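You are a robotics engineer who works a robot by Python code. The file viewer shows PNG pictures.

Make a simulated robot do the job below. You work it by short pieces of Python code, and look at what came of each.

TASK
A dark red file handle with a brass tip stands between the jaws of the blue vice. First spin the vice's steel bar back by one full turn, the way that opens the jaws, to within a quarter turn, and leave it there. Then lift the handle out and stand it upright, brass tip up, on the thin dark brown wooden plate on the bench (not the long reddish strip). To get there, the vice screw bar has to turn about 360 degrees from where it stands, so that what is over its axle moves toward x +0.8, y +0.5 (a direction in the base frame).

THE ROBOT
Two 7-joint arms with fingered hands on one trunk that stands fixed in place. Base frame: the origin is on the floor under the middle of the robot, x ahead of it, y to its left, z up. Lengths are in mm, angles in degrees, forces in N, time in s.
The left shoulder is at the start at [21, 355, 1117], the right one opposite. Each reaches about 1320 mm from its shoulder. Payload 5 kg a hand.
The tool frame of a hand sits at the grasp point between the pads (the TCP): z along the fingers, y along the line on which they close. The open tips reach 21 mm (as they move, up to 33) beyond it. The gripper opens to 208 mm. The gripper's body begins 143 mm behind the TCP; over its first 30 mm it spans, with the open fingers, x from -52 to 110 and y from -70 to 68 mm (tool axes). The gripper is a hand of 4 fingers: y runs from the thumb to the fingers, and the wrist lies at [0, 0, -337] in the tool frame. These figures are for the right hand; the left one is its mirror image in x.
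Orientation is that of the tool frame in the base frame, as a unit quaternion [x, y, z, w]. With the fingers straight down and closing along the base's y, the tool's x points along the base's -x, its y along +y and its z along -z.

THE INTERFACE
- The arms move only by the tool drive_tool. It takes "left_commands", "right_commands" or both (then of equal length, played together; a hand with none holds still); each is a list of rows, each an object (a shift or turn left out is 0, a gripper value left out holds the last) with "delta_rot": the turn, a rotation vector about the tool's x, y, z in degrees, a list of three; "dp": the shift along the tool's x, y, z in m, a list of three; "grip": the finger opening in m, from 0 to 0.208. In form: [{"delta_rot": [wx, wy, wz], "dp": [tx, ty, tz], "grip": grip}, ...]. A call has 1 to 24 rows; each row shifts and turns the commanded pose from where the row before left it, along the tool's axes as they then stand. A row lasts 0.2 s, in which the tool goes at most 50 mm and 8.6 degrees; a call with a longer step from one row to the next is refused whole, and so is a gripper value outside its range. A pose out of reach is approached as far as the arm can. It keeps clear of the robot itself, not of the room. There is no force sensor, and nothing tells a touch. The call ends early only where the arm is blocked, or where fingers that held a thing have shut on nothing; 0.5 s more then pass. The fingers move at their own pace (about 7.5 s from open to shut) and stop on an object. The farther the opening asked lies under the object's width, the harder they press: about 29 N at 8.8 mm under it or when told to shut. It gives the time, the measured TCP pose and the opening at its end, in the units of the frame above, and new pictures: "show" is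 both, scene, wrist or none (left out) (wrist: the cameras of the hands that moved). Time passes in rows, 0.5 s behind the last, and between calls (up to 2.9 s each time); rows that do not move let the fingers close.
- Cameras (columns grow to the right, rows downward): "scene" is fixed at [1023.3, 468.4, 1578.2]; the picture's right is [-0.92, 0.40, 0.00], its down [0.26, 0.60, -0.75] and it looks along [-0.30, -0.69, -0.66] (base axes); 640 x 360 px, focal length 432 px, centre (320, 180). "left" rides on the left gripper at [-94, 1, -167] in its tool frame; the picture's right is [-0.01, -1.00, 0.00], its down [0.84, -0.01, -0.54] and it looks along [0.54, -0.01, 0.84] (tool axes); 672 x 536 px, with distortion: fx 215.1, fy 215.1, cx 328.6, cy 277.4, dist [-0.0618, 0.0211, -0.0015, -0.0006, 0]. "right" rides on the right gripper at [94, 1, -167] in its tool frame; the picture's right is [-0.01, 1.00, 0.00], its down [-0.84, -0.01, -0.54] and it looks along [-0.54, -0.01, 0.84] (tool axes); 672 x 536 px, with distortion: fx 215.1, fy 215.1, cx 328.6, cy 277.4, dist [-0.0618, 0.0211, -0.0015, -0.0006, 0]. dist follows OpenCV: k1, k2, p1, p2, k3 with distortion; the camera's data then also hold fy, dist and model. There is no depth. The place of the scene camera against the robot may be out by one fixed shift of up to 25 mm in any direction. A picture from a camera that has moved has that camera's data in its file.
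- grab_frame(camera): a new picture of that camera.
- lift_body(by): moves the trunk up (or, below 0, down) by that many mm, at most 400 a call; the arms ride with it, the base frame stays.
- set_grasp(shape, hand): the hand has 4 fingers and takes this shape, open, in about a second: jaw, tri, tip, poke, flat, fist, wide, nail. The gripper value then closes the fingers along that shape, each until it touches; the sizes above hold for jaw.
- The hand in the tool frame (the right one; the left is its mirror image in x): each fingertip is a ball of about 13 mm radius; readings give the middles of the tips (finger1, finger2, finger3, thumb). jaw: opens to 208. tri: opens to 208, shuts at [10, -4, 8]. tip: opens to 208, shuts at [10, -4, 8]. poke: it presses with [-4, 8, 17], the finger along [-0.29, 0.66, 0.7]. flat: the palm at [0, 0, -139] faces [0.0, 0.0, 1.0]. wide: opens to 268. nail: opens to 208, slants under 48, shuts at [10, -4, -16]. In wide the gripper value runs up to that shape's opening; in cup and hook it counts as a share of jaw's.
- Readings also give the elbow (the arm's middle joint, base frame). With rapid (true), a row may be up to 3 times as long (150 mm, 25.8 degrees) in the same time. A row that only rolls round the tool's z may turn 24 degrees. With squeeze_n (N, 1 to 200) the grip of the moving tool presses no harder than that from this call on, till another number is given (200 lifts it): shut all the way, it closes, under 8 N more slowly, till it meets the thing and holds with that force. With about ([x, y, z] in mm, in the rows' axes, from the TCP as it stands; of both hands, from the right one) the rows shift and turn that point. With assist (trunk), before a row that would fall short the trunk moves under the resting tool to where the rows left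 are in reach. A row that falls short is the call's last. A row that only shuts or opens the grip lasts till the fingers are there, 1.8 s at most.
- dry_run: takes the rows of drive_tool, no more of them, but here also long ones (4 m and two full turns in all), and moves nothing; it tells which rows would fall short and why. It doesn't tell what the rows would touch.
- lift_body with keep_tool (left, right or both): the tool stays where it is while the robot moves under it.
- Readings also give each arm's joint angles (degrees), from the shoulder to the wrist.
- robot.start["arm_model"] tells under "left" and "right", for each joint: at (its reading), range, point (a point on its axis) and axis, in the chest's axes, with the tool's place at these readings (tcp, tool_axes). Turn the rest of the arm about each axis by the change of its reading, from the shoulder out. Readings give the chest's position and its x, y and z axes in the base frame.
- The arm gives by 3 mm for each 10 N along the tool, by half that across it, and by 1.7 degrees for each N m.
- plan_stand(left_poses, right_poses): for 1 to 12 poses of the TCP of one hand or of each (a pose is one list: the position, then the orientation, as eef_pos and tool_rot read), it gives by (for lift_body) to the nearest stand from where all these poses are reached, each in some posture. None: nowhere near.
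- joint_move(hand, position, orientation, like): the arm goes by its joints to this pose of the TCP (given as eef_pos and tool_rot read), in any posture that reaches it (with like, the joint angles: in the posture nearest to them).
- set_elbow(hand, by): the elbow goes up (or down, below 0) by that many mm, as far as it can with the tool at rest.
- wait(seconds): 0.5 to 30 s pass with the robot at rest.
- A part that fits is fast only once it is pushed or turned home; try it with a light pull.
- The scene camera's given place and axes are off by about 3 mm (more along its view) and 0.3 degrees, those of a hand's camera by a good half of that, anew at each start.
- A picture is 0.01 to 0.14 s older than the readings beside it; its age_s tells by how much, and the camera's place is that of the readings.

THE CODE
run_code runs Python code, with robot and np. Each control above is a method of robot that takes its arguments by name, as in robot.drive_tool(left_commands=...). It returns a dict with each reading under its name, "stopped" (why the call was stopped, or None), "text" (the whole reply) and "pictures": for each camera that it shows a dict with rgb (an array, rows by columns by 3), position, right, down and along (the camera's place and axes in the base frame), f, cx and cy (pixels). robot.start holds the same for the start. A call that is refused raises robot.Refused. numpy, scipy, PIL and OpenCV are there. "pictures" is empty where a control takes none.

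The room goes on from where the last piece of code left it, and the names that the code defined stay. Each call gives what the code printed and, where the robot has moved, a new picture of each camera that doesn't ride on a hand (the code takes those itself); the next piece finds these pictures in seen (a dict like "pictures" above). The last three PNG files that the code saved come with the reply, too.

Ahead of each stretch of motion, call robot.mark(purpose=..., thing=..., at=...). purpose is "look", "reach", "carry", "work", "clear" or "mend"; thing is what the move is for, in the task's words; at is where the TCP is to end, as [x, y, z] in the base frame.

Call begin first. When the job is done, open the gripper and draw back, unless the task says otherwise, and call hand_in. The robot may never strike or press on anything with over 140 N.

Request:
begin()

```text
The code runs in /workdir/runs/start0.
time: 0.0
left_eef_pos: [648.9, 189.5, 1230.3]
left_tool_rot: [0.045, 0.999, -0.001, 0.0]
left_gripper_width: 207.6
left_shape: jaw
left_fingertips: [[-29.1, 117.0, 8.1], [28.6, 117.2, 7.4], [29.1, -117.2, 8.5], [-28.8, -117.3, 8.4]]
left_joint angles: [119.6, 26.4, -79.9, 81.8, -65.1, 115.2, -31.7]
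left_elbow: [434.1, 547.5, 1353.1]
right_eef_pos: [398.4, -243.7, 1191.7]
right_tool_rot: [0.045, 0.999, 0.0, 0.0]
right_gripper_width: 208.2
right_shape: jaw
right_fingertips: [[29.2, 116.5, 8.8], [-29.7, 115.7, 8.9], [-28.5, -115.8, 8.0], [28.8, -117.2, 7.0]]
right_joint angles: [140.6, 44.3, -93.1, 118.0, -42.8, 100.6, 172.5]
right_elbow: [276.3, -684.2, 1413.6]
trunk travel left (down, up): [-494.0, 127.0]
chest position: [2.5, -0.8, 1114.8]
chest axes: [[1.0, 0.0, -0.0054], [0.0, 1.0, 0.0], [0.0054, 0.0, 1.0]]
at 0 s; pictures: scene
```

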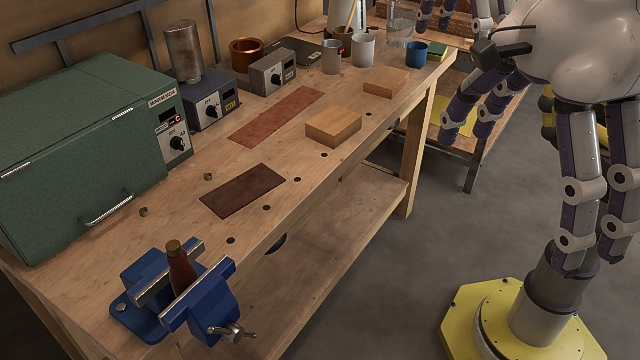

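```python
from PIL import Image
import json
print({k:v for k,v in robot.start.items() if k not in('pictures','text')})
P={}
for c in ['scene','left','right']:
    r=robot.grab_frame(camera=c)
    p=r['pictures'][c]; P[c]=p
    print(c,{k:v for k,v in p.items() if k!='rgb'})
    im=Image.fromarray(p['rgb'])
    im=im.resize((im.width*2,im.height*2),Image.LANCZOS)
    im.save(c+'.png')
```

```text
{'stopped': None, 'time': 0.0, 'left_eef_pos': [648.9, 189.5, 1230.3], 'left_tool_rot': [0.045, 0.999, -0.001, 0.0], 'left_gripper_width': 207.6, 'left_shape': 'jaw', 'left_fingertips': [[-29.1, 117.0, 8.1], [28.6, 117.2, 7.4], [29.1, -117.2, 8.5], [-28.8, -117.3, 8.4]], 'left_joint angles': [119.6, 26.4, -79.9, 81.8, -65.1, 115.2, -31.7], 'left_elbow': [434.1, 547.5, 1353.1], 'right_eef_pos': [398.4, -243.7, 1191.7], 'right_tool_rot': [0.045, 0.999, 0.0, 0.0], 'right_gripper_width': 208.2, 'right_shape': 'jaw', 'right_fingertips': [[29.2, 116.5, 8.8], [-29.7, 115.7, 8.9], [-28.5, -115.8, 8.0], [28.8, -117.2, 7.0]], 'right_joint angles': [140.6, 44.3, -93.1, 118.0, -42.8, 100.6, 172.5], 'right_elbow': [276.3, -684.2, 1413.6], 'trunk travel left (down, up)': [-494.0, 127.0], 'chest position': [2.5, -0.8, 1114.8], 'chest axes': [[1.0, 0.0, -0.0054], [0.0, 1.0, 0.0], [0.0054, 0.0, 1.0]], 'arm_model': {'left': {'at': [119.56, 26.37, -79.88, 81.79, -65.1, 115.16, -31.72], 'range': [[-66.0, 170.0], [-23.0, 147.0], [-147.0, 147.0], [2.0, 144.0], [-164.0, 164.0], [-115.0, 115.0], [-172.0, 172.0]], 'point': [[20.0, 268.6, 0.0], [20.0, 355.3, 0.0], [139.2, 423.2, 67.6], [428.1, 548.9, 238.9], [515.7, 448.0, 317.6], [644.3, 189.1, 454.5], [644.6, 189.0, 399.5]], 'axis': [[0.0, -1.0, 0.0], [-0.4933, 0.0, 0.8699], [-0.7794, -0.4442, -0.442], [0.5535, -0.1574, -0.8179], [-0.402, 0.8096, -0.4278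], [0.8947, 0.4467, 0.0047], [-0.0055, 0.0005, 1.0]], 'slides': [False, False, False, False, False, False, False], 'tcp': [646.2, 188.9, 117.3], 'tool_axes': [[-0.9959, 0.0905, -0.0055], [0.0905, 0.9959, 0.0], [0.0055, -0.0005, -1.0]]}, 'right': {'at': [140.55, 44.34, -93.15, 117.98, -42.8, 100.64, 172.46], 'range': [[-66.0, 170.0], [-23.0, 147.0], [-147.0, 147.0], [2.0, 144.0], [-164.0, 164.0], [-115.0, 115.0], [-172.0, 172.0]], 'point': [[20.0, -268.6, 0.0], [20.0, -355.3, 0.0], [89.5, -462.2, 84.4], [269.7, -684.9, 300.2], [325.5, -551.1, 355.1], [394.6, -244.5, 414.6], [394.8, -244.5, 359.6]], 'axis': [[0.0, -1.0, 0.0], [0.7722, 0.0, -0.6354], [0.4545, -0.6989, 0.5523], [-0.7466, 0.0393, 0.6641], [0.2158, 0.9586, 0.1859], [-0.9754, 0.2205, -0.0048], [0.005, 0.0003, -1.0]], 'slides': [False, False, False, False, False, False, False], 'tcp': [396.3, -244.4, 77.4], 'tool_axes': [[-0.9959, 0.0906, -0.0049], [0.0906, 0.9959, 0.0008], [0.005, 0.0003, -1.0]]}}}
scene {'position': array([1023.3,  468.4, 1578.2]), 'right': array([-0.9179,  0.3967,  0.    ]), 'down': array([ 0.2602,  0.602 , -0.7549]), 'along': array([-0.2995, -0.693 , -0.6558]), 'f': 431.7, 'cx': 320.0, 'cy': 180.0, 'age_s': 0.126}
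left {'position': array([ 740.9,  183. , 1397.6]), 'right': array([-7.580e-02, -9.971e-01,  6.000e-04]), 'down': array([-0.8398,  0.0642,  0.5391]), 'along': array([-0.5377,  0.0403, -0.8422]), 'f': 215.1, 'cx': 328.6, 'cy': 277.4, 'fy': 215.1, 'dist': array([-0.0618,  0.0211, -0.0015, -0.0006,  0.    ]), 'model': 'radial', 'age_s': 0.11}
right {'position': array([ 304.7, -234.9, 1359.9]), 'right': array([1.066e-01, 9.943e-01, 3.000e-04]), 'down': array([ 0.8386, -0.09  ,  0.5373]), 'along': array([ 0.5342, -0.0571, -0.8435]), 'f': 215.1, 'cx': 328.6, 'cy': 277.4, 'fy': 215.1, 'dist': array([-0.0618,  0.0211, -0.0015, -0.0006,  0.    ]), 'model': 'radial', 'age_s': 0.137}
at 0 s; pictures: scene.png, left.png, right.png
```

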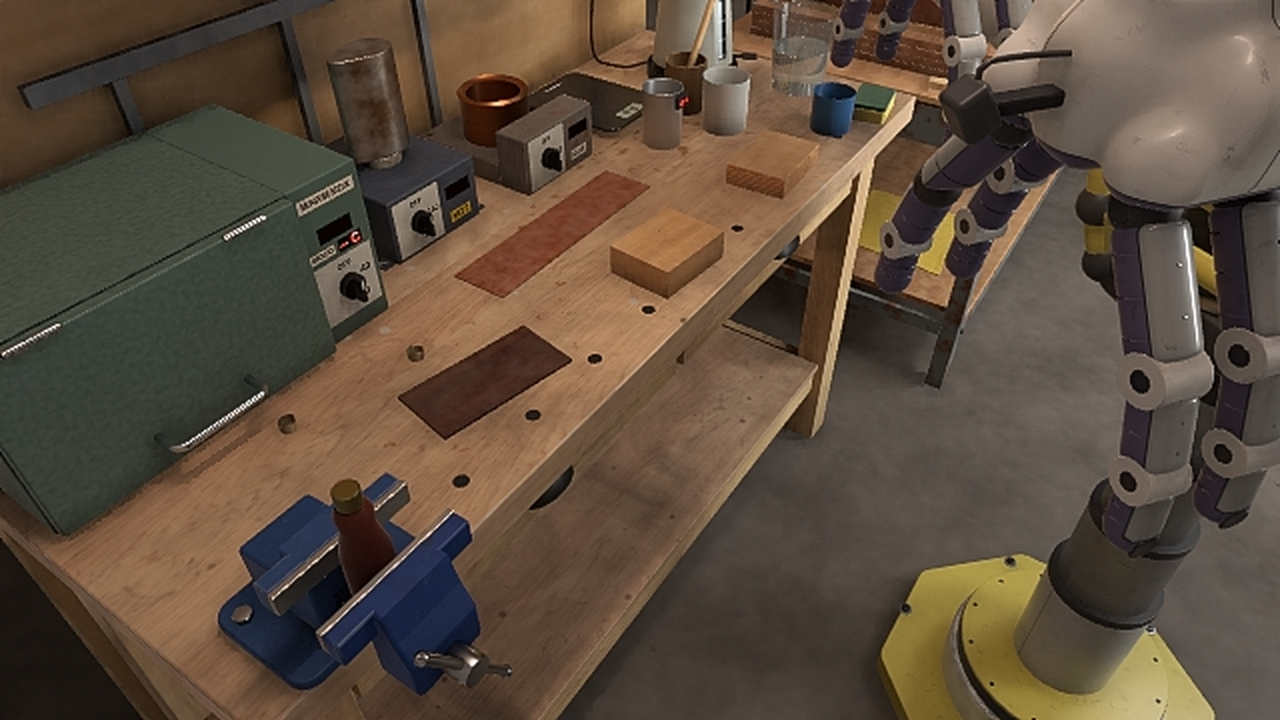

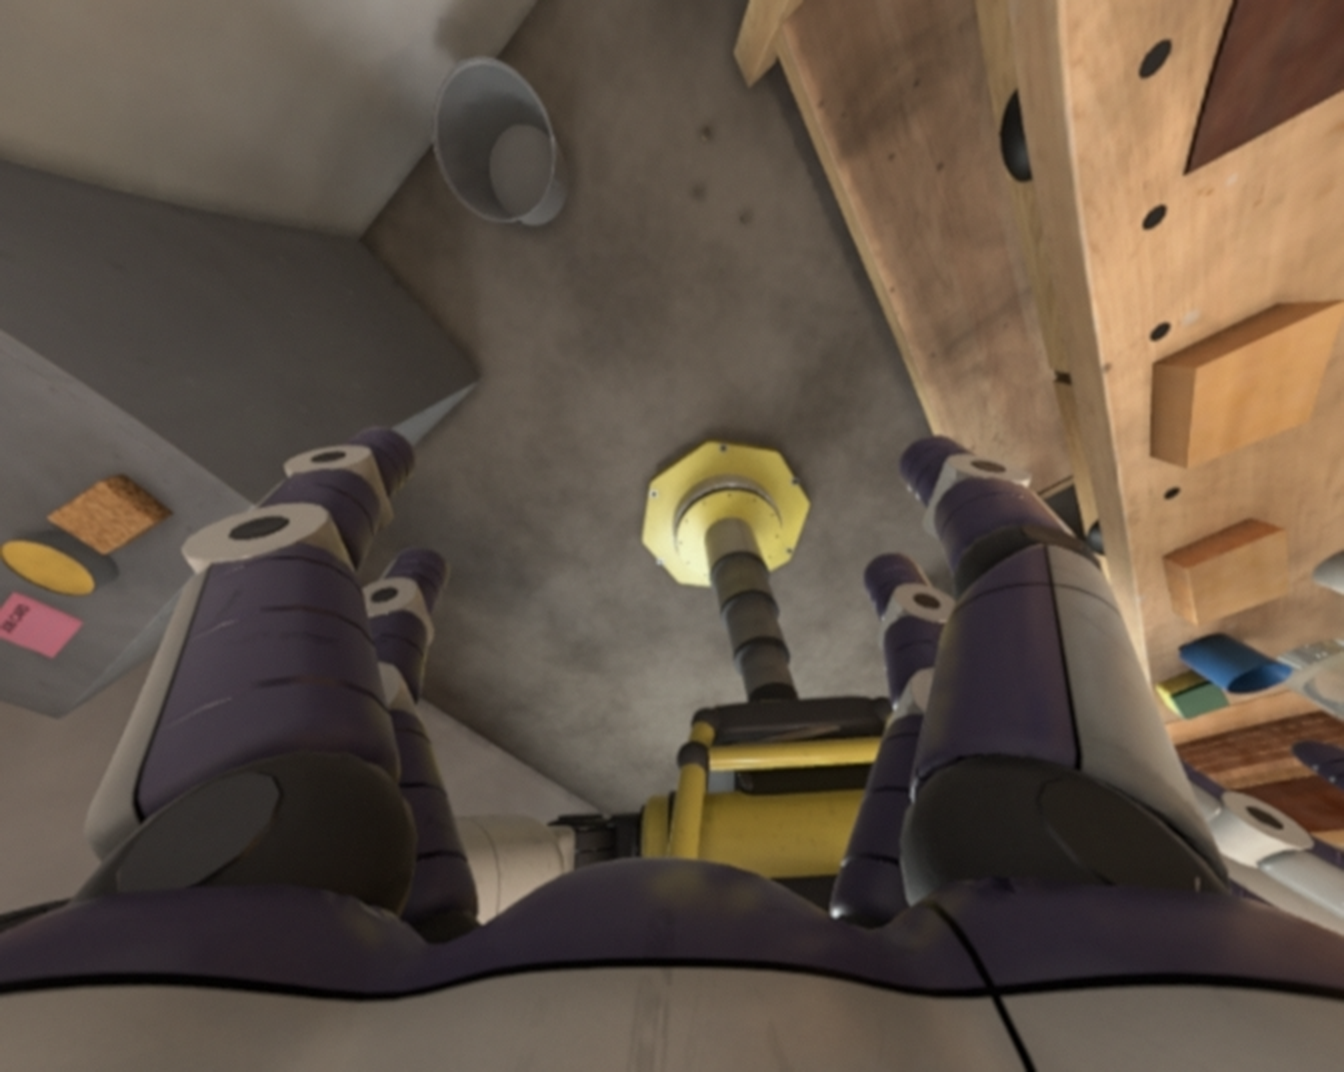

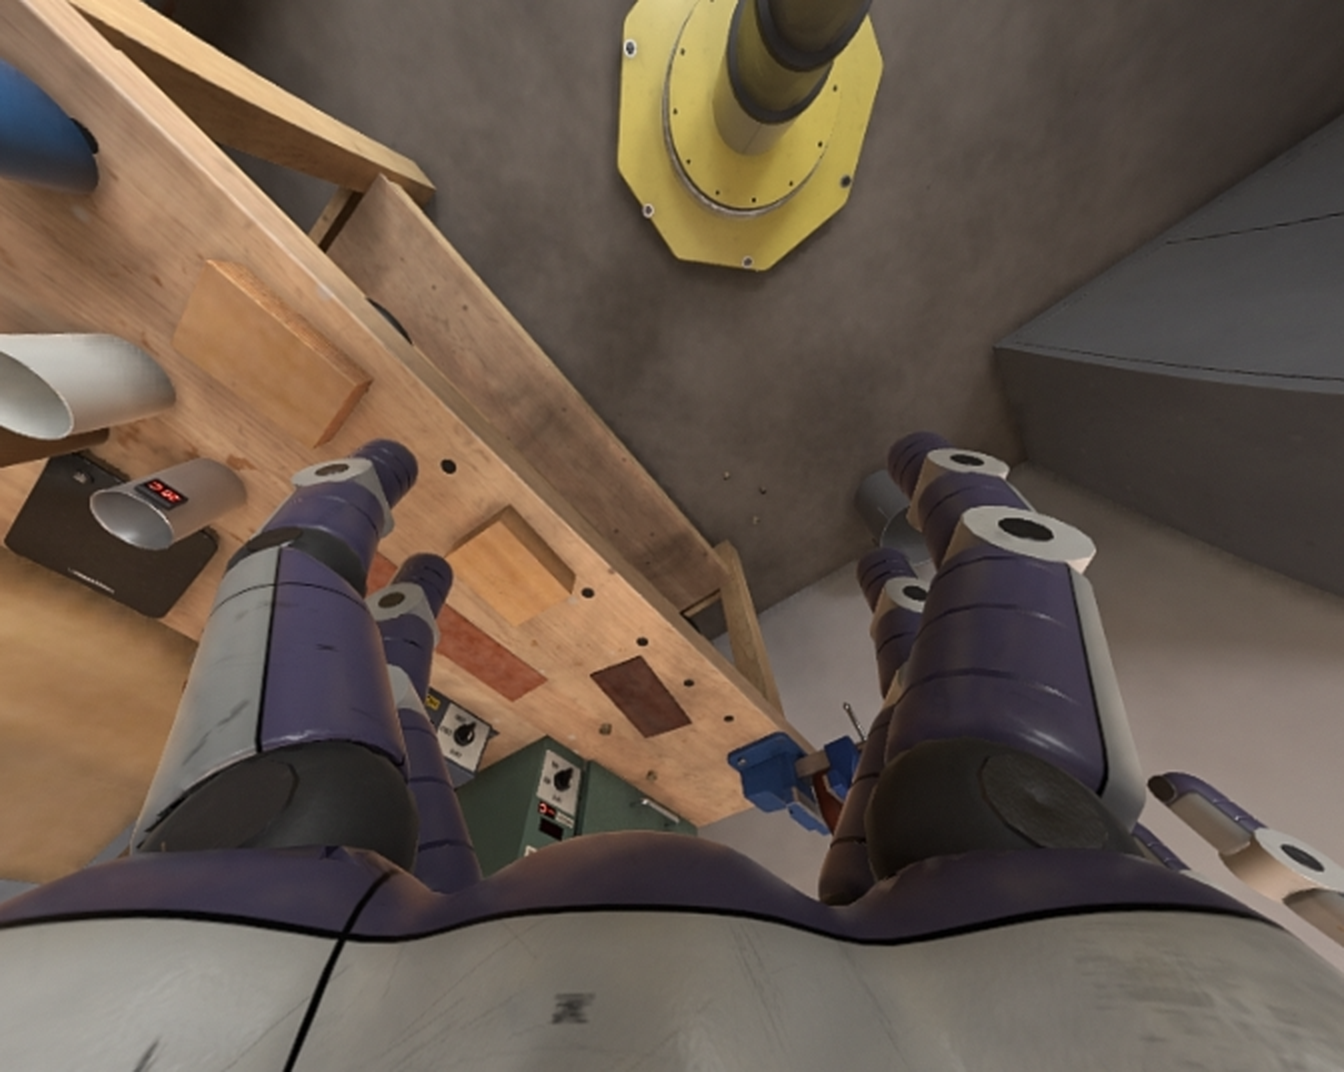

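```python
import cv2
def crop(p,x0,y0,x1,y1,s,name,grid=True):
    im=Image.fromarray(p['rgb']).crop((x0,y0,x1,y1)).resize(((x1-x0)*s,(y1-y0)*s),Image.BICUBIC)
    a=np.array(im)
    if grid:
        for x in range((x0+9)//10*10,x1,10):
            X=int((x-x0+0.5)*s); cv2.line(a,(X,0),(X,8),(255,255,0),1); cv2.putText(a,str(x),(X-12,20),0,0.35,(255,255,0),1)
        for y in range((y0+9)//10*10,y1,10):
            Y=int((y-y0+0.5)*s); cv2.line(a,(0,Y),(8,Y),(255,255,0),1); cv2.putText(a,str(y),(10,Y+4),0,0.35,(255,255,0),1)
    Image.fromarray(a).save(name)
crop(P['scene'],100,225,270,360,7,'a.png')
crop(P['right'],350,335,450,435,9,'b.png')
crop(P['scene'],180,140,340,260,7,'c.png')
```

```text
at 0 s; pictures: a.png, b.png, c.png
```

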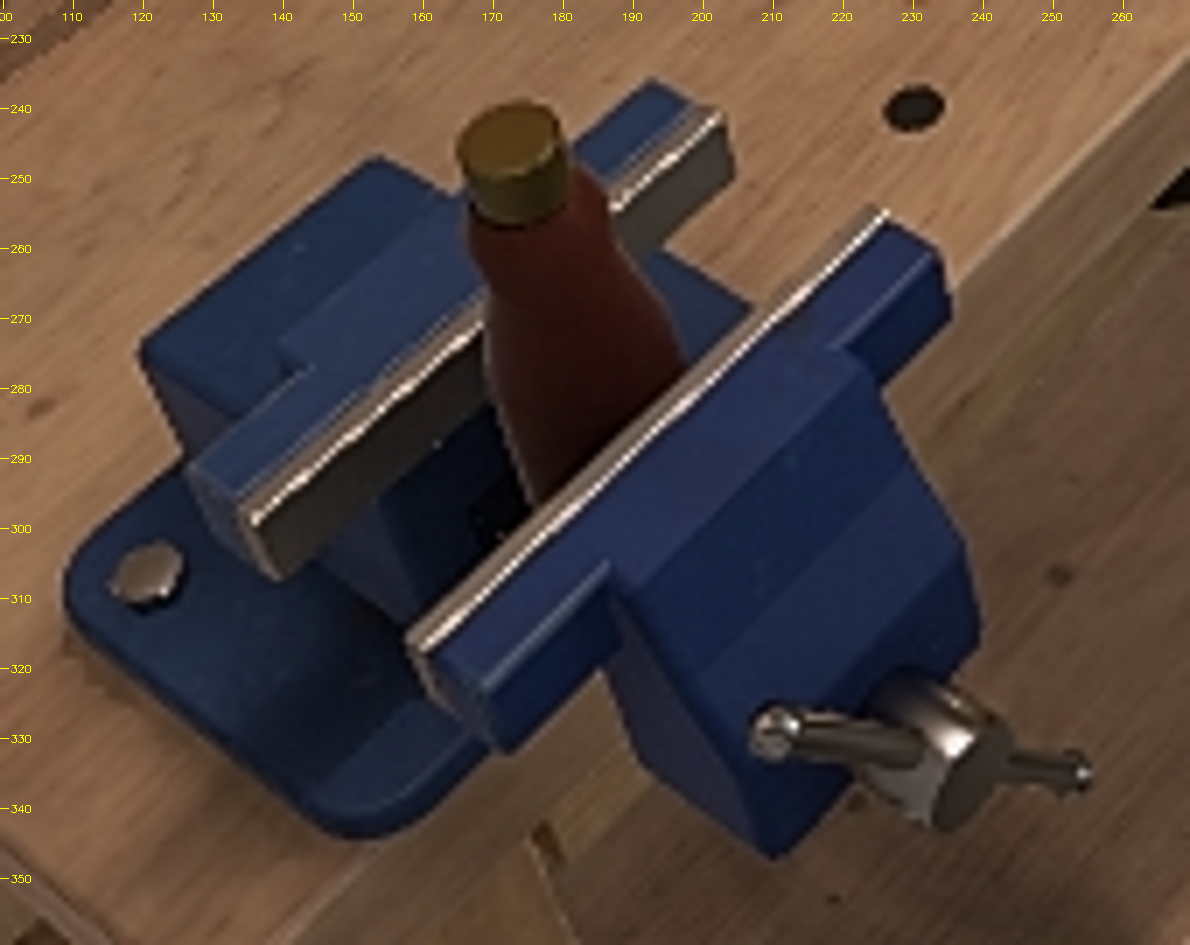

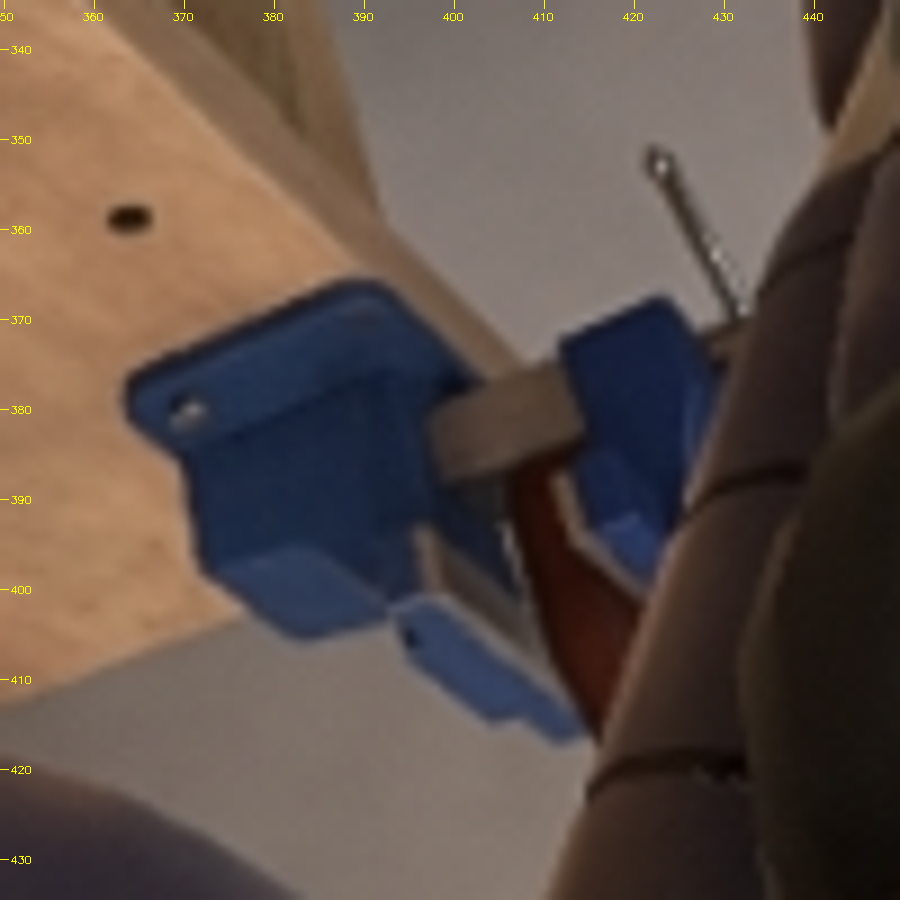

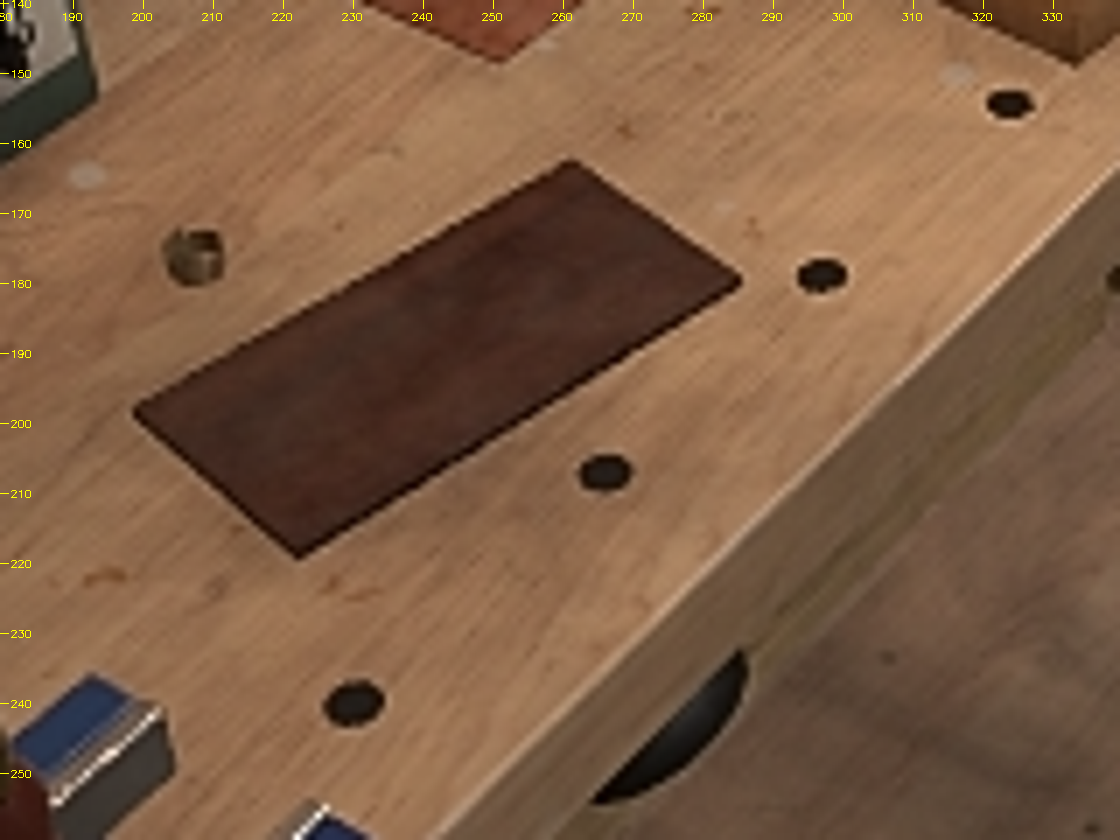

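```python
def ray(p,u,v):
    if 'dist' in p:
        K=np.array([[p['f'],0,p['cx']],[0,p['fy'],p['cy']],[0,0,1]])
        x,y=cv2.undistortPointsIter(np.array([[[u,v]]],float),K,np.array(p['dist']),None,None,(3,100,1e-9))[0,0]
    else: x,y=(u-p['cx'])/p['f'],(v-p['cy'])/p['f']
    d=x*np.array(p['right'])+y*np.array(p['down'])+np.array(p['along'])
    return np.array(p['position'],float),d/np.linalg.norm(d)
def proj(p,X):
    X=np.atleast_2d(X)-p['position']
    c=np.stack([X@p['right'],X@p['down'],X@p['along']],1)
    x,y=c[:,0]/c[:,2],c[:,1]/c[:,2]
    if 'dist' in p:
        k1,k2,p1,p2,k3=p['dist']; r2=x*x+y*y; s=1+k1*r2+k2*r2*r2+k3*r2**3
        x,y=x*s+2*p1*x*y+p2*(r2+2*x*x), y*s+p1*(r2+2*y*y)+2*p2*x*y
    return np.stack([x*p['f']+p['cx'],y*p['f']+p['cy']],1)
def tri(rs):
    A=np.zeros((3,3));b=np.zeros(3)
    for o,d in rs:
        M=np.eye(3)-np.outer(d,d);A+=M;b+=M@o
    X=np.linalg.solve(A,b)
    return X,[round(float(np.linalg.norm(np.cross(X-o,d))),1) for o,d in rs]
def onz(p,u,v,z):
    o,d=ray(p,u,v);return o+d*(z-o[2])/d[2]
def blob(p,u,v,r=9):
    g=p['rgb'].astype(float).mean(2);u=int(round(u));v=int(round(v))
    s=g[v-r:v+r+1,u-r:u+r+1];th=(np.median(s)+s.min())/2
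    m=(s<th).astype(np.uint8);n,l=cv2.connectedComponents(m);k=l[r,r]
    yy,xx=np.nonzero(l==k);return xx.mean()+u-r,yy.mean()+v-r
np.set_printoptions(precision=1,suppress=True)
hs=[(230,240),(266,207),(297,179),(324,154),(368,114)]
hr=[(364,359),(344,341),(321,321),(294,296),(224,233)]
hl=[None,(577,29),(577,108),(580,165),(586,246)]
H=[]
for a,b,c in zip(hs,hr,hl):
    A=blob(P['scene'],*a);B=blob(P['right'],*b,r=6);C=blob(P['left'],*c,r=12) if c else None
    H.append((A,B,C))
    print(np.array(A),np.array(B),C)
    print(' s-r',tri([ray(P['scene'],*A),ray(P['right'],*B)]))
    if c: print(' l-r',tri([ray(P['left'],*C),ray(P['right'],*B)]))
crop(P['left'],540,0,672,270,4,'a.png')
crop(P['right'],210,220,380,380,6,'b.png')
```

```text
[230.1 240.2] [364. 359.] None
 s-r (array([ 959.4, -175.4,  877.4]), [5.8, 5.8])
[266.  207.1] [344.  341.2] (np.float64(577.2294117647059), np.float64(28.82941176470588))
 s-r (array([ 857.6, -239.9,  878. ]), [5.3, 5.3])
 l-r (array([ 865.5, -243.4,  876.1]), [0.2, 0.2])
[297.  178.9] [320.6 320.5] (np.float64(576.8068181818181), np.float64(108.29545454545455))
 s-r (array([ 756.1, -304. ,  878.9]), [5.5, 5.5])
 l-r (array([ 762.9, -308.2,  877.2]), [0.4, 0.4])
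[323.8 154.5] [293.5 296. ] (np.float64(579.6), np.float64(165.21818181818182))
 s-r (array([ 655.2, -367.5,  879.7]), [5.3, 5.3])
 l-r (array([ 660.8, -372.3,  878.1]), [0.2, 0.2])
[368.2 113.9] [223.9 232.9] (np.float64(585.52), np.float64(246.12))
 s-r (array([ 453.9, -494.3,  881.9]), [5.3, 5.3])
 l-r (array([ 457.4, -499.5,  881.4]), [0.3, 0.3])
at 0 s; pictures: a.png, b.png
```

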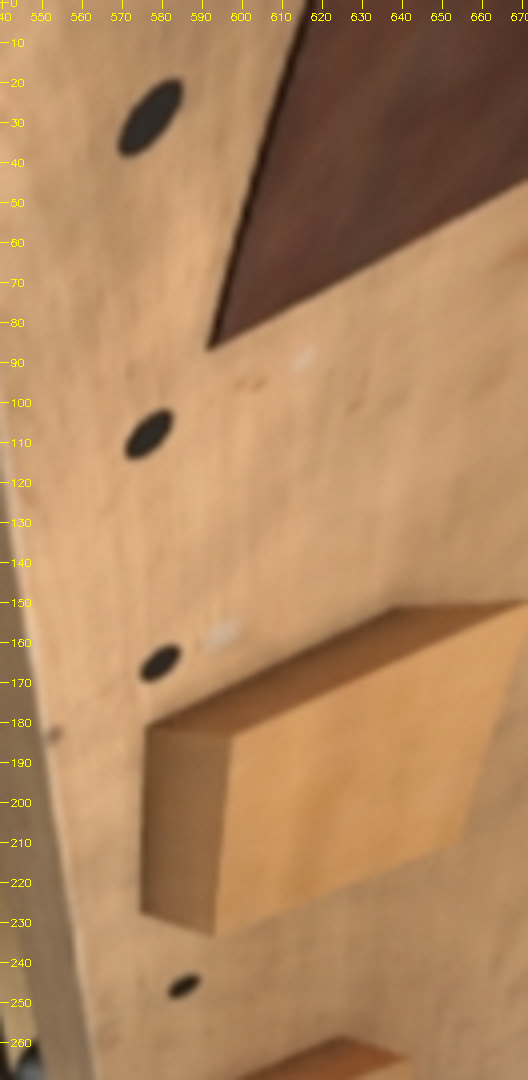

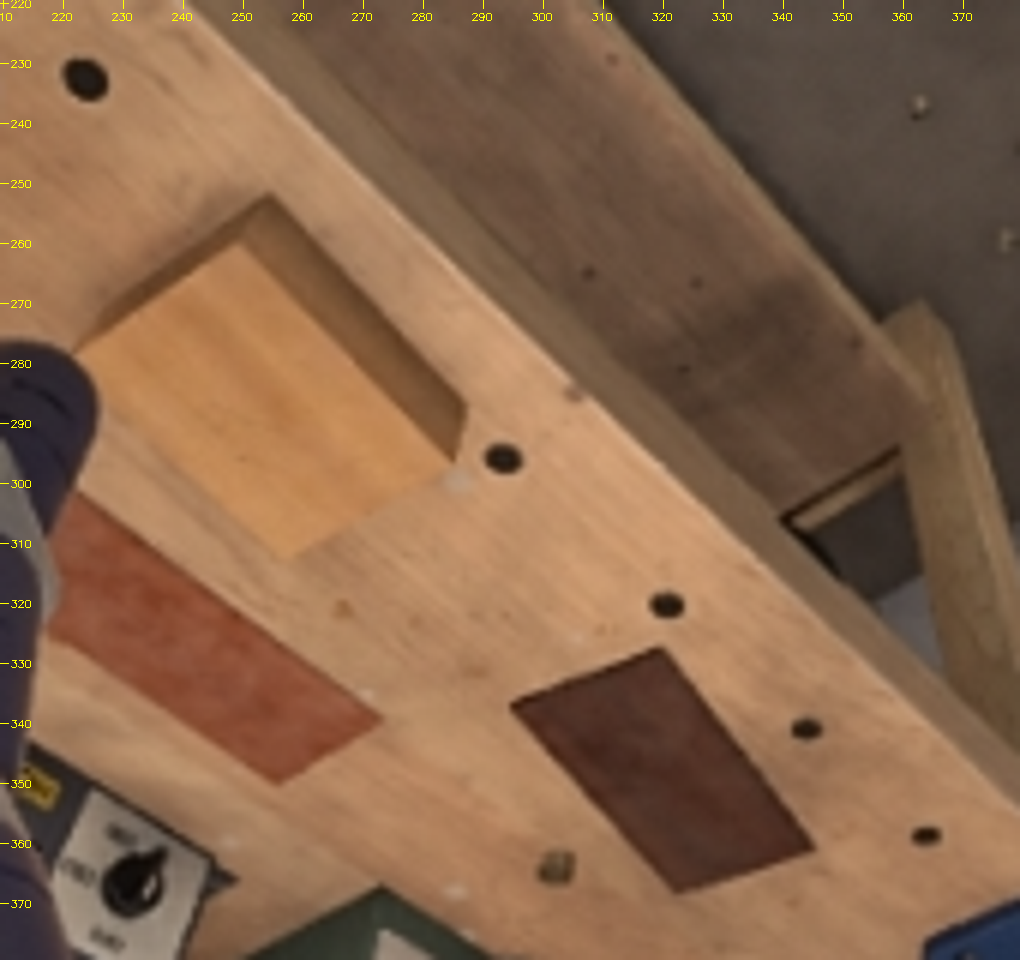

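```python
from scipy.spatial.transform import Rotation as Rot
from scipy.optimize import least_squares
V={'s0':('scene',P['scene']),'l0':('left',P['left']),'r0':('right',P['right'])}
OBS=[]
for i,(A,B,C) in enumerate(H):
    OBS+= [('s0','h%d'%i,A,0.3),('r0','h%d'%i,B,0.3)]
    if C: OBS.append(('l0','h%d'%i,C,0.4))
OBS+=[('s0','p0',(285.6,179.4),.5),('r0','p0',(320,327),.5),('l0','p0',(592.3,86.8),.7),
('s0','p1',(261.2,162.2),.5),('r0','p1',(294.5,337),.5),
('s0','p2',(198.5,198),.5),('r0','p2',(322.6,368.7),.5),
('s0','p3',(222.2,219),.5),('r0','p3',(345.8,361),.5),
('s0','ballLo',(252.8,335),.5),('r0','ballLo',(422.8,352.7),.5),
('s0','fjA',(202.5,240.8),.7),('r0','fjA',(397.5,400),1),
('s0','fjB',(192.8,236),.7),('r0','fjB',(393,402),1),
('s0','anvA',(153.5,246.5),.7),('r0','anvA',(373,398.3),1),
]
PLANE={'h%d'%i:0 for i in range(5)}
PLANE.update({'p%d'%i:2 for i in range(4)})
def corr(p,c):
    R=np.stack([p['right'],p['down'],p['along']],1)
    R2=R@Rot.from_rotvec(np.radians(c[3:6])).as_matrix()
    q={k:v for k,v in p.items()};q['position']=p['position']+R@c[:3];q['right'],q['down'],q['along']=R2.T
    return q
CAL={c:np.zeros(6) for c in['scene','left','right']}
def bundle(verbose=True):
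    names=sorted({o[1] for o in OBS})
    X0=[tri([ray(V[o[0]][1],*o[2]) for o in OBS if o[1]==n])[0] for n in names]
    x0=np.concatenate([np.zeros(18),[878],np.ravel(X0)])
    def f(x):
        cal={'scene':x[:6],'left':x[6:12],'right':x[12:18]};X=dict(zip(names,x[19:].reshape(-1,3)))
        cams={k:corr(p,cal[c]) for k,(c,p) in V.items()}
        r=[(proj(cams[v],X[n])[0]-uv)/s for v,n,uv,s in OBS]
        r+=[x[:3]/14,x[3:6]/.25,x[6:9]/1.5,x[9:12]/.15,x[12:15]/1.5,x[15:18]/.15]
        r+=[[(X[n][2]-x[18]-d)/(0.2 if d==0 else 1) for n,d in PLANE.items()]]
        return np.concatenate(r)
    s=least_squares(f,x0);x=s.x
    CAL.update({'scene':x[:6],'left':x[6:12],'right':x[12:18]})
    X=dict(zip(names,x[19:].reshape(-1,3)))
    sd=np.sqrt(np.diag(np.linalg.inv(s.jac.T@s.jac)))
    if verbose:
        print('cost',s.cost,'bench',x[18],sd[18]);print({k:np.round(v,2).tolist() for k,v in CAL.items()})
        for i,n in enumerate(names):print(n,X[n],sd[19+3*i:22+3*i],[ (o[0],np.round(s.fun[2*j:2*j+2]*o[3],1).tolist()) for j,o in enumerate(OBS) if o[1]==n])
    return X,x[18]
X,hb=bundle()
S=corr(P['scene'],CAL['scene'])
zj=X['fjA'][2]
for n,uv in dict(fjA=(202.5,240.8),fjC=(135.5,299.2),mjA=(224,253.8),mjC=(157.5,315.5),mjA2=(226.5,255),mjC2=(159.5,317.3)).items():print(n,onz(S,*uv,zj))
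```

```text
cost 4.818832035703941 bench 876.3835611348976 3.2041644872260178
{'scene': [-14.22, -2.37, -1.57, -0.04, 0.08, -0.02], 'left': [0.48, -0.79, 0.44, 0.11, -0.04, -0.09], 'right': [0.52, -0.09, -0.97, -0.0, 0.05, -0.04]}
anvA [1112.9 -155.4  946. ] [3.8 3.5 4.2] [('s0', [0.1, 0.1]), ('r0', [-0.2, 0.3])]
ballLo [986.1  42.2 856.3] [3.1 2.3 3.8] [('s0', [-0.1, -0.1]), ('r0', [0.2, -0.2])]
fjA [1025.6  -83.4  999.2] [3.3 3.  3.6] [('s0', [-0.1, -0.2]), ('r0', [0.5, -0.6])]
fjB [1038.9  -99.6 1000.6] [3.3 3.1 3.6] [('s0', [0.0, 0.1]), ('r0', [-0.2, 0.2])]
h0 [ 968.5 -176.7  876.4] [2.9 2.2 3.2] [('s0', [-0.0, -0.1]), ('r0', [0.1, -0.1])]
h1 [ 866.7 -242.   876.4] [2.3 2.1 3.2] [('s0', [-0.0, 0.0]), ('r0', [0.1, 0.1]), ('l0', [0.1, 0.1])]
h2 [ 764.5 -307.2  876.4] [2.  2.3 3.2] [('s0', [0.0, -0.1]), ('r0', [0.1, 0.0]), ('l0', [0.0, -0.0])]
h3 [ 662.8 -371.9  876.4] [1.8 2.5 3.2] [('s0', [0.0, -0.1]), ('r0', [0.0, 0.0]), ('l0', [-0.0, -0.0])]
h4 [ 459.  -502.   876.4] [1.6 3.1 3.2] [('s0', [-0.0, -0.0]), ('r0', [-0.0, -0.1]), ('l0', [-0.1, -0.4])]
p0 [ 792.  -313.3  878.3] [2.2 2.5 3.3] [('s0', [0.1, 0.2]), ('r0', [-0.2, 0.4]), ('l0', [0.1, 0.2])]
p1 [ 827.1 -402.   878.6] [2.5 3.  3.3] [('s0', [0.1, 0.3]), ('r0', [-0.3, 0.1])]
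p2 [1004.4 -331.3  878.9] [3.2 2.9 3.3] [('s0', [-0.0, 0.2]), ('r0', [-0.2, -0.2])]
p3 [ 969.2 -242.6  878.5] [3.  2.6 3.3] [('s0', [-0.0, 0.0]), ('r0', [-0.0, -0.1])]
fjA [1025.4  -83.   999.2]
fjC [1146.1   -5.2  999.2]
mjA [997.6 -39.2 999.2]
mjC [1118.5   37.7  999.2]
mjA2 [994.4 -34.9 999.2]
mjC2 [1116.2   42.   999.2]
at 0 s; pictures: none, as the robot has not moved
```

```python
ang=np.radians(32.6);U=np.array([np.cos(ang),np.sin(ang),0]);N=np.array([-np.sin(ang),np.cos(ang),0]);Z=np.array([0,0,1.])
C0=np.array([1072,-22.4,0])
def loc(p):return np.array([(p-C0)@U,(p-C0)@N,p[2]])
def onn(p,u,v,n):
    o,d=ray(p,u,v);return o+d*(n-(o-C0)@N)/(d@N)
def onu(p,u,v,n):
    o,d=ray(p,u,v);return o+d*(n-(o-C0)@U)/(d@U)
print(loc(X['ballLo']))
nb=loc(X['ballLo'])[1]
print('hi',loc(onn(S,210.3,329,nb)),'lo',loc(onn(S,252.8,335,nb)))
print('hub end',loc(onu(S,238.2,335.3,0)))
print('brass top',loc(onu(S,172.3,244.7,0)),loc(onn(S,172.3,244.7,0)))
for uv in [(164.7,246),(180,243.5),(166.5,258),(186,254),(169,270),(189,262),(169,277),(196,272),(175,296)]:
    o,d=ray(S,*uv); # closest approach to the vertical axis
    t=-((o-C0)[:2]@d[:2])/(d[:2]@d[:2]);q=o+t*d;print(uv,np.linalg.norm((q-C0)[:2]).round(1),q[2].round(1))
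L0=corr(P['left'],CAL['left']);R0=corr(P['right'],CAL['right'])
print('cab floor corner',onz(L0,240,189,0),onz(R0,511,231,0),onz(L0,180,119,0))
print('cab top',tri([ray(R0,497,174),(onz(L0,240,189,0),Z)]))
print('slide',loc(onn(R0,409.5,386,0)))
AM=robot.start['arm_model']
chestp=np.array(robot.start['chest position']);chestR=np.array(robot.start['chest axes']).T
def fk(h,q,full=False):
    m=AM[h];R=np.eye(3);t=np.zeros(3);pts=[]
    for i in range(7):
        a=np.array(m['axis'][i]);a=a/np.linalg.norm(a);p=np.array(m['point'][i])
        pts.append(chestp+chestR@(R@p+t))
        Ri=Rot.from_rotvec(a*np.radians(q[i]-m['at'][i])).as_matrix()
        t=R@(p-Ri@p)+t;R=R@Ri
    pos=chestp+chestR@(R@np.array(m['tcp'])+t);Rt=chestR@R@np.array(m['tool_axes']).T
    return (pos,Rt,pts) if full else (pos,Rt)
print(fk('left',robot.start['left_joint angles'],True))
```

```text
[-37.6 100.8 856.3]
hi [ 39.1 100.8 987.1] lo [-37.8 100.8 855.8]
hub end [ -0.  110.2 920.3]
brass top [   0.     2.9 1077.6] [  -1.6   -0.  1074.1]
(164.7, 246) 9.4 1078.0
(180, 243.5) 12.4 1072.1
(166.5, 258) 12.8 1051.6
(186, 254) 16.2 1045.1
(169, 270) 15.4 1023.3
(189, 262) 16.8 1024.7
(169, 277) 19.0 1007.6
(196, 272) 22.6 995.5
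(175, 296) 20.7 956.1
cab floor corner [540.5 748.4   0. ] [927. 953.   0.] [920.5 972.7   0. ]
cab top (array([546.4, 746.8,  -2.2]), [6.2, 6.2])
slide [  6.   -0.  928.2]
(array([ 649.2,  188.7, 1228.9]), array([[-1. ,  0.1,  0. ],
       [ 0.1,  1. ,  0. ],
       [-0. ,  0. , -1. ]]), [array([  22.5,  267.8, 1114.7]), array([  22.5,  354.5, 1114.7]), array([ 142. ,  422.5, 1181.7]), array([ 431.6,  548.3, 1351.6]), array([ 519.7,  447.5, 1429.9]), array([ 649.1,  188.6, 1566.1]), array([ 649.1,  188.6, 1511.1])])
at 0 s; pictures: none, as the robot has not moved
```

```python
def ik(h,pos,R,q0,ez=None):
    rg=np.array(AM[h]['range'],float).copy();rg[6]=[-500,500]
    q0=np.clip(q0,rg[:,0]+.1,rg[:,1]-.1)
    def f(q):
        p,Rt,pts=fk(h,q,True)
        r=[p-pos,Rot.from_matrix(Rt@R.T).as_rotvec()*500,(q-q0)*0.005]
        if ez is not None:r.append([(pts[3][2]-ez)*0.1])
        return np.concatenate(r)
    s=least_squares(f,q0,bounds=rg.T);return s.x,np.linalg.norm(s.fun[:6]),fk(h,s.x,True)[2][3]
HUB=C0+100.8*N+921*Z
def Rbar(phi):
    # tool z=-N, tool y at angle phi from up toward +U
    y=np.cos(np.radians(phi))*Z+np.sin(np.radians(phi))*U;z=-N
    return np.stack([np.cross(y,z),y,z],1)
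q0=np.array(robot.start['left_joint angles'])
Rs=Rot.from_quat(robot.start['left_tool_rot']).as_matrix()
for ez in [1260,1200,1100,1000,900]:
    print(ez,ik('left',HUB+15*N,Rbar(30),q0,ez))
for phi in range(-180,180,30):
    print(phi,np.degrees(Rot.from_matrix(Rs.T@Rbar(phi)).magnitude()).round(),ik('left',HUB+15*N,Rbar(phi),q0,1200)[0], -Rbar(phi)[:,0])
for nm,uv,u in [('frontbot+',(210.5,347),None),('frontbot-',(239.5,317),None),('fronttop-',(237.5,302),None),('fronttop+',(205,331),None),('top+',(189,310),None),('top-',(224,278),None)]:
    print(nm,[loc(onu(S,*uv,(1 if nm[-1]=='+' else -1)*w)) for w in (30,33,36)])
```

```text
1260 (array([ 105.8,   21.5, -147. ,   73.9,  -91. ,  -47.6, -122.7]), np.float64(0.46340535220105183), array([ 494.9,  522.3, 1213.5]))
1200 (array([ 104.2,   23.6, -142.7,   73.8,  -94.6,  -44.9, -122.5]), np.float64(0.001645742937138134), array([ 491.8,  537.7, 1199.9]))
1100 (array([  90.4,   33.2, -114. ,   73.8, -123.1,  -29. , -113.5]), np.float64(0.0010416109983300316), array([ 467.4,  605.4, 1100. ]))
1000 (array([  75.4,   35.6,  -87.6,   73.8, -164. ,  -20.8,  -87.5]), np.float64(0.052746948788254464), array([ 444.2,  621. , 1004.1]))
900 (array([  75.2,   35.6,  -87.4,   73.9, -164. ,  -20.7,  -87.7]), np.float64(1.3351219360126245), array([ 443.8,  620.9, 1002.4]))
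-180 96.0 [ 104.1   23.6 -142.6   73.9   85.3   44.8 -152.5] [ 0.8  0.5 -0. ]
-150 108.0 [ 104.1   23.6 -142.6   73.9   85.3   44.8 -122.5] [ 0.7  0.5 -0.5]
-120 124.0 [ 104.1   23.6 -142.6   73.9   85.3   44.8  -92.5] [ 0.4  0.3 -0.9]
-90 144.0 [ 104.1   23.6 -142.7   73.9   85.3   44.8  -62.5] [-0. -0. -1.]
-60 164.0 [ 104.2   23.6 -142.7   73.9   85.3   44.8  -32.5] [-0.4 -0.3 -0.9]
-30 175.0 [ 104.2   23.6 -142.7   73.8  -94.7  -44.8 -182.5] [-0.7 -0.5 -0.5]
0 154.0 [ 104.2   23.6 -142.7   73.8  -94.6  -44.9 -152.5] [-0.8 -0.5  0. ]
30 134.0 [ 104.2   23.6 -142.7   73.8  -94.6  -44.9 -122.5] [-0.7 -0.5  0.5]
60 116.0 [ 104.2   23.6 -142.7   73.8  -94.6  -44.8  -92.5] [-0.4 -0.3  0.9]
90 101.0 [ 104.2   23.6 -142.7   73.9  -94.6  -44.8  -62.5] [-0. -0.  1.]
120 92.0 [ 104.1   23.6 -142.7   73.9   85.3   44.8 -212.5] [0.4 0.3 0.9]
150 90.0 [ 104.1   23.6 -142.6   73.9   85.3   44.8 -182.5] [0.7 0.5 0.5]
frontbot+ [array([ 30. ,  68.7, 884.8]), array([ 33. ,  74.1, 895.2]), array([ 36. ,  79.4, 905.6])]
frontbot- [array([-30. ,  84.6, 911.3]), array([-33. ,  80.7, 903.6]), array([-36. ,  76.8, 895.9])]
fronttop- [array([-30. ,  88.1, 959.9]), array([-33. ,  84.2, 952.7]), array([-36. ,  80.3, 945.6])]
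fronttop+ [array([ 30. ,  68.1, 936. ]), array([ 33. ,  73.4, 945.6]), array([ 36. ,  78.8, 955.3])]
top+ [array([ 30. ,  41.7, 973.8]), array([ 33. ,  47.5, 982.9]), array([ 36. ,  53.2, 992. ])]
top- [array([ -30. ,   67.5, 1009.7]), array([ -33. ,   63.4, 1003.2]), array([-36. ,  59.3, 996.6])]
at 0 s; pictures: none, as the robot has not moved
```

```python
def row(p0,R0_,p1,R1,grip=None):
    r={'dp':(R0_.T@(p1-p0)/1000).tolist(),'delta_rot':np.degrees(Rot.from_matrix(R0_.T@R1).as_rotvec()).tolist()}
    if grip is not None:r['grip']=grip/1000
    return r
ps=np.array(robot.start['left_eef_pos'])
for phi in [120,-60,159,-21]:
    pre=HUB+100*N
    rows=[row(ps,Rs,pre,Rbar(phi)),row(pre,Rbar(phi),HUB+10*N,Rbar(phi))]+[{'delta_rot':[0,0,-20]}]*18
    r=robot.dry_run(left_commands=rows);print(phi,r['text'],'\n')
print(r.keys())
for ez in [1200,1100,1050,1000,950,900,850,800]:
    print(ez,ik('left',HUB+10*N,Rbar(120.4),np.array([75,35,-87,74,16,21,-177.]),ez))
```

```text
120 every row is in reach
left fingertips at the last pose, as now bent (base frame): [[1113.0, 126.0, 888.0], [1089.0, 111.0, 837.0], [918.0, 1.0, 954.0], [943.0, 17.0, 1005.0]] 

-60 left hand would fall short: row 13, 14, 15, 16, 17, 18, 19, 20 (row 13: joint 3, 7 at its end (1 is at the shoulder); short by 2.0 mm and 14.0 degrees; another posture of the arm reaches the last pose; with assist the robot looks for a place from which the rows are in reach)
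left fingertips at the last pose, as now bent (base frame): [[918.0, 2.0, 954.0], [943.0, 17.0, 1005.0], [1113.0, 126.0, 888.0], [1089.0, 111.0, 837.0]] 

159 left hand would fall short: row 20 (row 20: joint 3, 7 at its end (1 is at the shoulder); short by 1.0 mm and 13.0 degrees; another posture of the arm reaches the last pose; with assist the robot looks for a place from which the rows are in reach)
left fingertips at the last pose, as now bent (base frame): [[1074.0, 101.0, 822.0], [1028.0, 72.0, 801.0], [958.0, 27.0, 1020.0], [1003.0, 56.0, 1041.0]] 

-21 left hand would fall short: row 20 (row 20: joint 3, 7 at its end (1 is at the shoulder); short by 1.0 mm and 13.0 degrees; another posture of the arm reaches the last pose; with assist the robot looks for a place from which the rows are in reach)
left fingertips at the last pose, as now bent (base frame): [[958.0, 27.0, 1020.0], [1003.0, 56.0, 1041.0], [1074.0, 101.0, 822.0], [1028.0, 72.0, 801.0]] 

dict_keys(['stopped', 'text', 'left hand would fall short', 'left fingertips at the last pose, as now bent (base frame)', 'pictures'])
1200 (array([ 104.1,   22.9, -142.9,   73.3,   85.8,   44.9, -211.9]), np.float64(0.0012144450382887075), array([ 493.8,  532.6, 1199.9]))
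1100 (array([  90.4,   32.7, -114. ,   73.3,   57.1,   29. , -203.1]), np.float64(0.0008800352208100771), array([ 469.8,  601.1, 1099.9]))
1050 (array([  82.7,   34.6, -100.3,   73.3,   38.1,   23.7, -192.1]), np.float64(0.0005919014430489475), array([ 457.8,  614.1, 1050. ]))
1000 (array([  74.9,   35. ,  -86.6,   73.3,   13.8,   20.6, -175.5]), np.float64(6.461701536776996e-05), array([ 445.9,  616.6, 1000. ]))
950 (array([  67.1,   33.9,  -72.9,   73.3,  -13.9,   20.6, -155.4]), np.float64(0.0009287156434890759), array([433.9, 609. , 950.1]))
900 (array([  59.7,   31.1,  -59.1,   73.3,  -39.5,   24. , -137.9]), np.float64(0.0014578599244383168), array([421.9, 590.1, 900.1]))
850 (array([  52.8,   26.3,  -44.8,   73.3,  -60.5,   30.3, -126.2]), np.float64(0.0015573661502764277), array([410. , 557. , 850.1]))
800 (array([  46.6,   18.6,  -28.6,   73.3,  -78.8,   40.1, -120. ]), np.float64(0.0016265579604271372), array([398. , 500. , 800.2]))
at 0 s; pictures: scene
```

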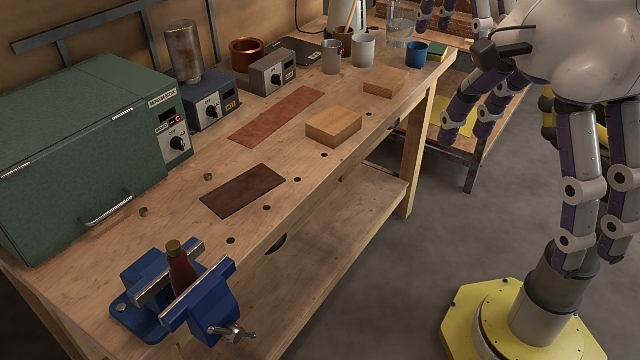

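```python
from scipy.spatial.transform import Slerp
CMD={'p':ps.copy(),'R':Rs.copy()}
def ease(n):
    t=np.linspace(0,1,n+1)[1:];a=0.25
    s=np.where(t<a,t*t/(2*a),np.where(t>1-a,(1-a)-(1-t)**2/(2*a),t-a/2))/(1-a);return s
def line(p1,R1,n,p0=None,R0_=None):
    p0=CMD['p'] if p0 is None else p0;R0_=CMD['R'] if R0_ is None else R0_
    sl=Slerp([0,1],Rot.from_matrix([R0_,R1]))
    return [(p0+(p1-p0)*s,sl(min(s,1)).as_matrix()) for s in ease(n)]
def mkrows(poses,grip=None):
    p,R=CMD['p'],CMD['R'];rows=[]
    for i,(p1,R1) in enumerate(poses):
        g=grip[i] if isinstance(grip,(list,np.ndarray)) else grip
        rows.append(row(p,R,p1,R1,g));p,R=p1,R1
    return rows
def report(r):
    global LAST;LAST=r
    p=np.array(r['left_eef_pos']);R=Rot.from_quat(r['left_tool_rot']).as_matrix()
    print('t',r['time'],'stopped',r['stopped'],'pos',p,'loc',loc(p),'err(tool)',CMD['R'].T@(p-CMD['p']),np.degrees(Rot.from_matrix(CMD['R'].T@R).as_rotvec()))
    print(' w',r['left_gripper_width'],r['left_fingertips'],'q',r['left_joint angles'],'elbow',r['left_elbow'],'chest',r['chest position'])
def go(poses,grip=None,**k):
    r=robot.drive_tool(left_commands=mkrows(poses,grip),**k)
    CMD['p'],CMD['R']=poses[-1][0].copy(),poses[-1][1].copy()
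    report(r)
    if r['stopped']:print(r['text'])
    return r
def snap(c,name=None,s=2):
    p=robot.grab_frame(camera=c)['pictures'][c]
    if name:
        im=Image.fromarray(p['rgb']);im.resize((im.width*s,im.height*s),Image.LANCZOS).save(name)
    return p
pre=HUB+85*N
poses=line(pre,Rbar(120.4),18)
d=robot.dry_run(left_commands=mkrows(poses,50));print(d['text'])
if 'every row is in reach' in d['text']:
    robot.mark(purpose='reach',thing="the vice's steel bar",at=(HUB+12*N).round().tolist())
    go(poses,50)
    L1=snap('left','a.png');S1=snap('scene')
```

```text
every row is in reach
left fingertips at the last pose, as now bent (base frame): [[1073.0, 189.0, 887.0], [1048.0, 174.0, 837.0], [878.0, 65.0, 956.0], [903.0, 81.0, 1006.0]]
t 4.1 stopped None pos [971.5 133.4 921. ] loc [ -0.7 185.4 921. ] err(tool) [ 0.4 -0.6  0.4] [-0.1  0.3  0. ]
 w 49.0 [[-28.9, 37.9, 7.8], [29.7, 38.0, 7.7], [29.2, -36.7, 7.5], [-28.2, -37.7, 8.9]] q [52.9, 36.5, -50.6, 80.7, -48.5, 27.3, -130.9] elbow [373.5, 637.9, 873.8] chest [0.9, 0.1, 1117.2]
at 4 s; pictures: scene, a.png
```

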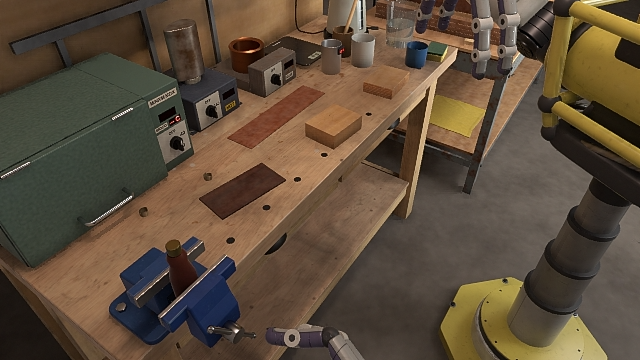

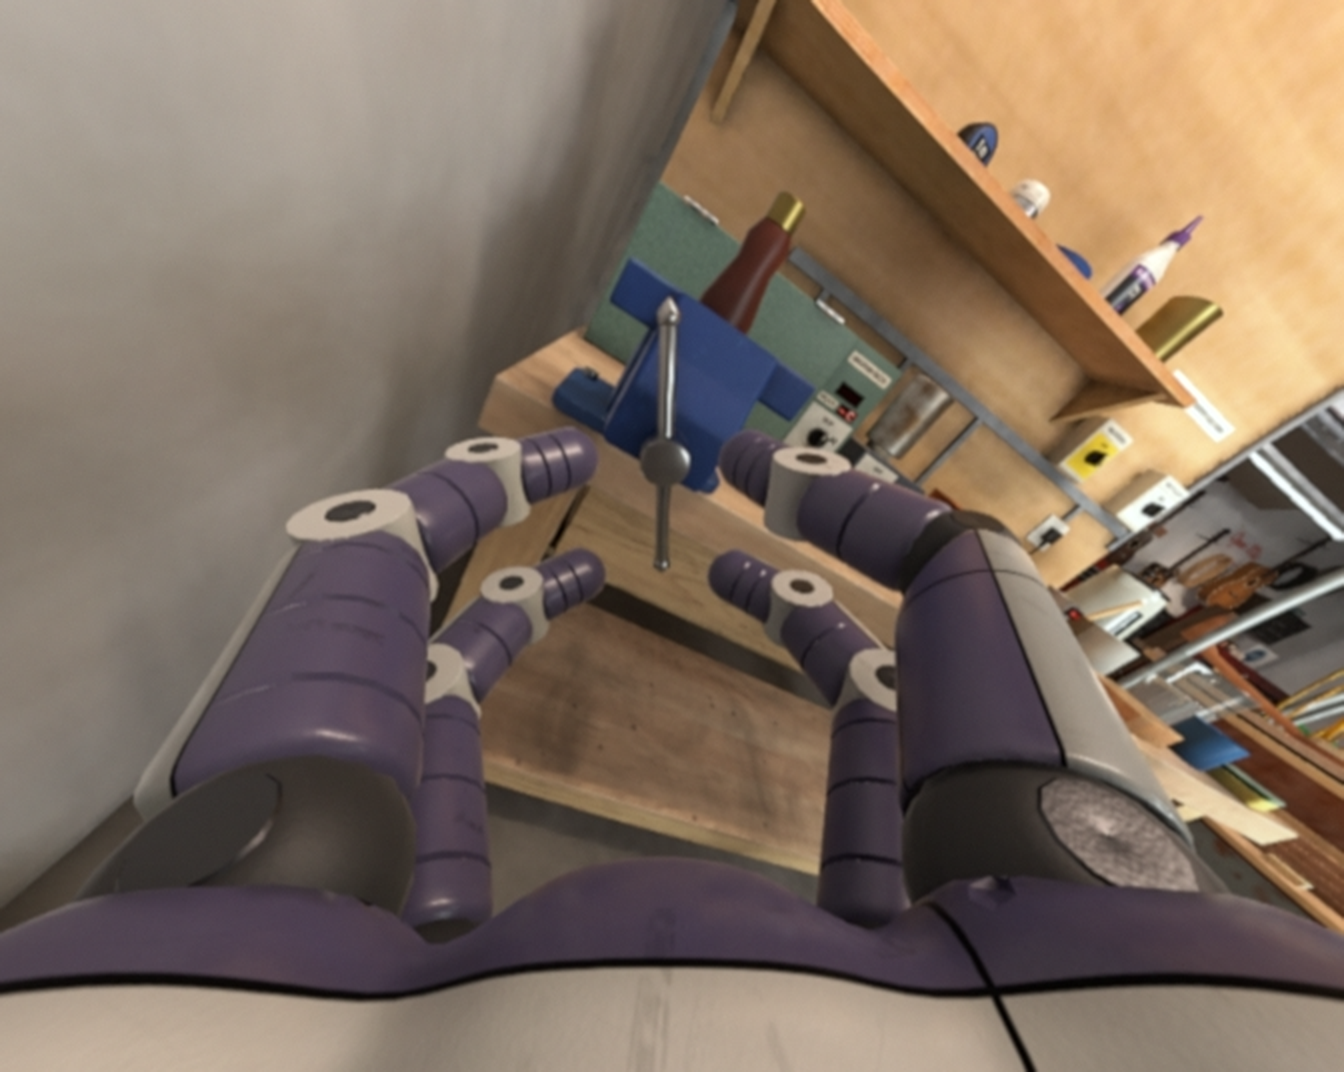

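```python
crop(L1,295,120,415,295,6,'a.png')
crop(L1,335,85,425,185,10,'b.png')
crop(S1,195,305,345,360,8,'c.png')
L1c=corr(L1,CAL['left'])
print(proj(L1c,[X['ballLo'],C0+39.1*U+100.8*N+987.1*Z,C0+110.2*N+920.3*Z,C0+1076*Z]))
```

```text
[[326.8 283.3]
 [328.5 163. ]
 [327.4 236.1]
 [388.9 110.5]]
at 4 s; pictures: a.png, b.png, c.png
```

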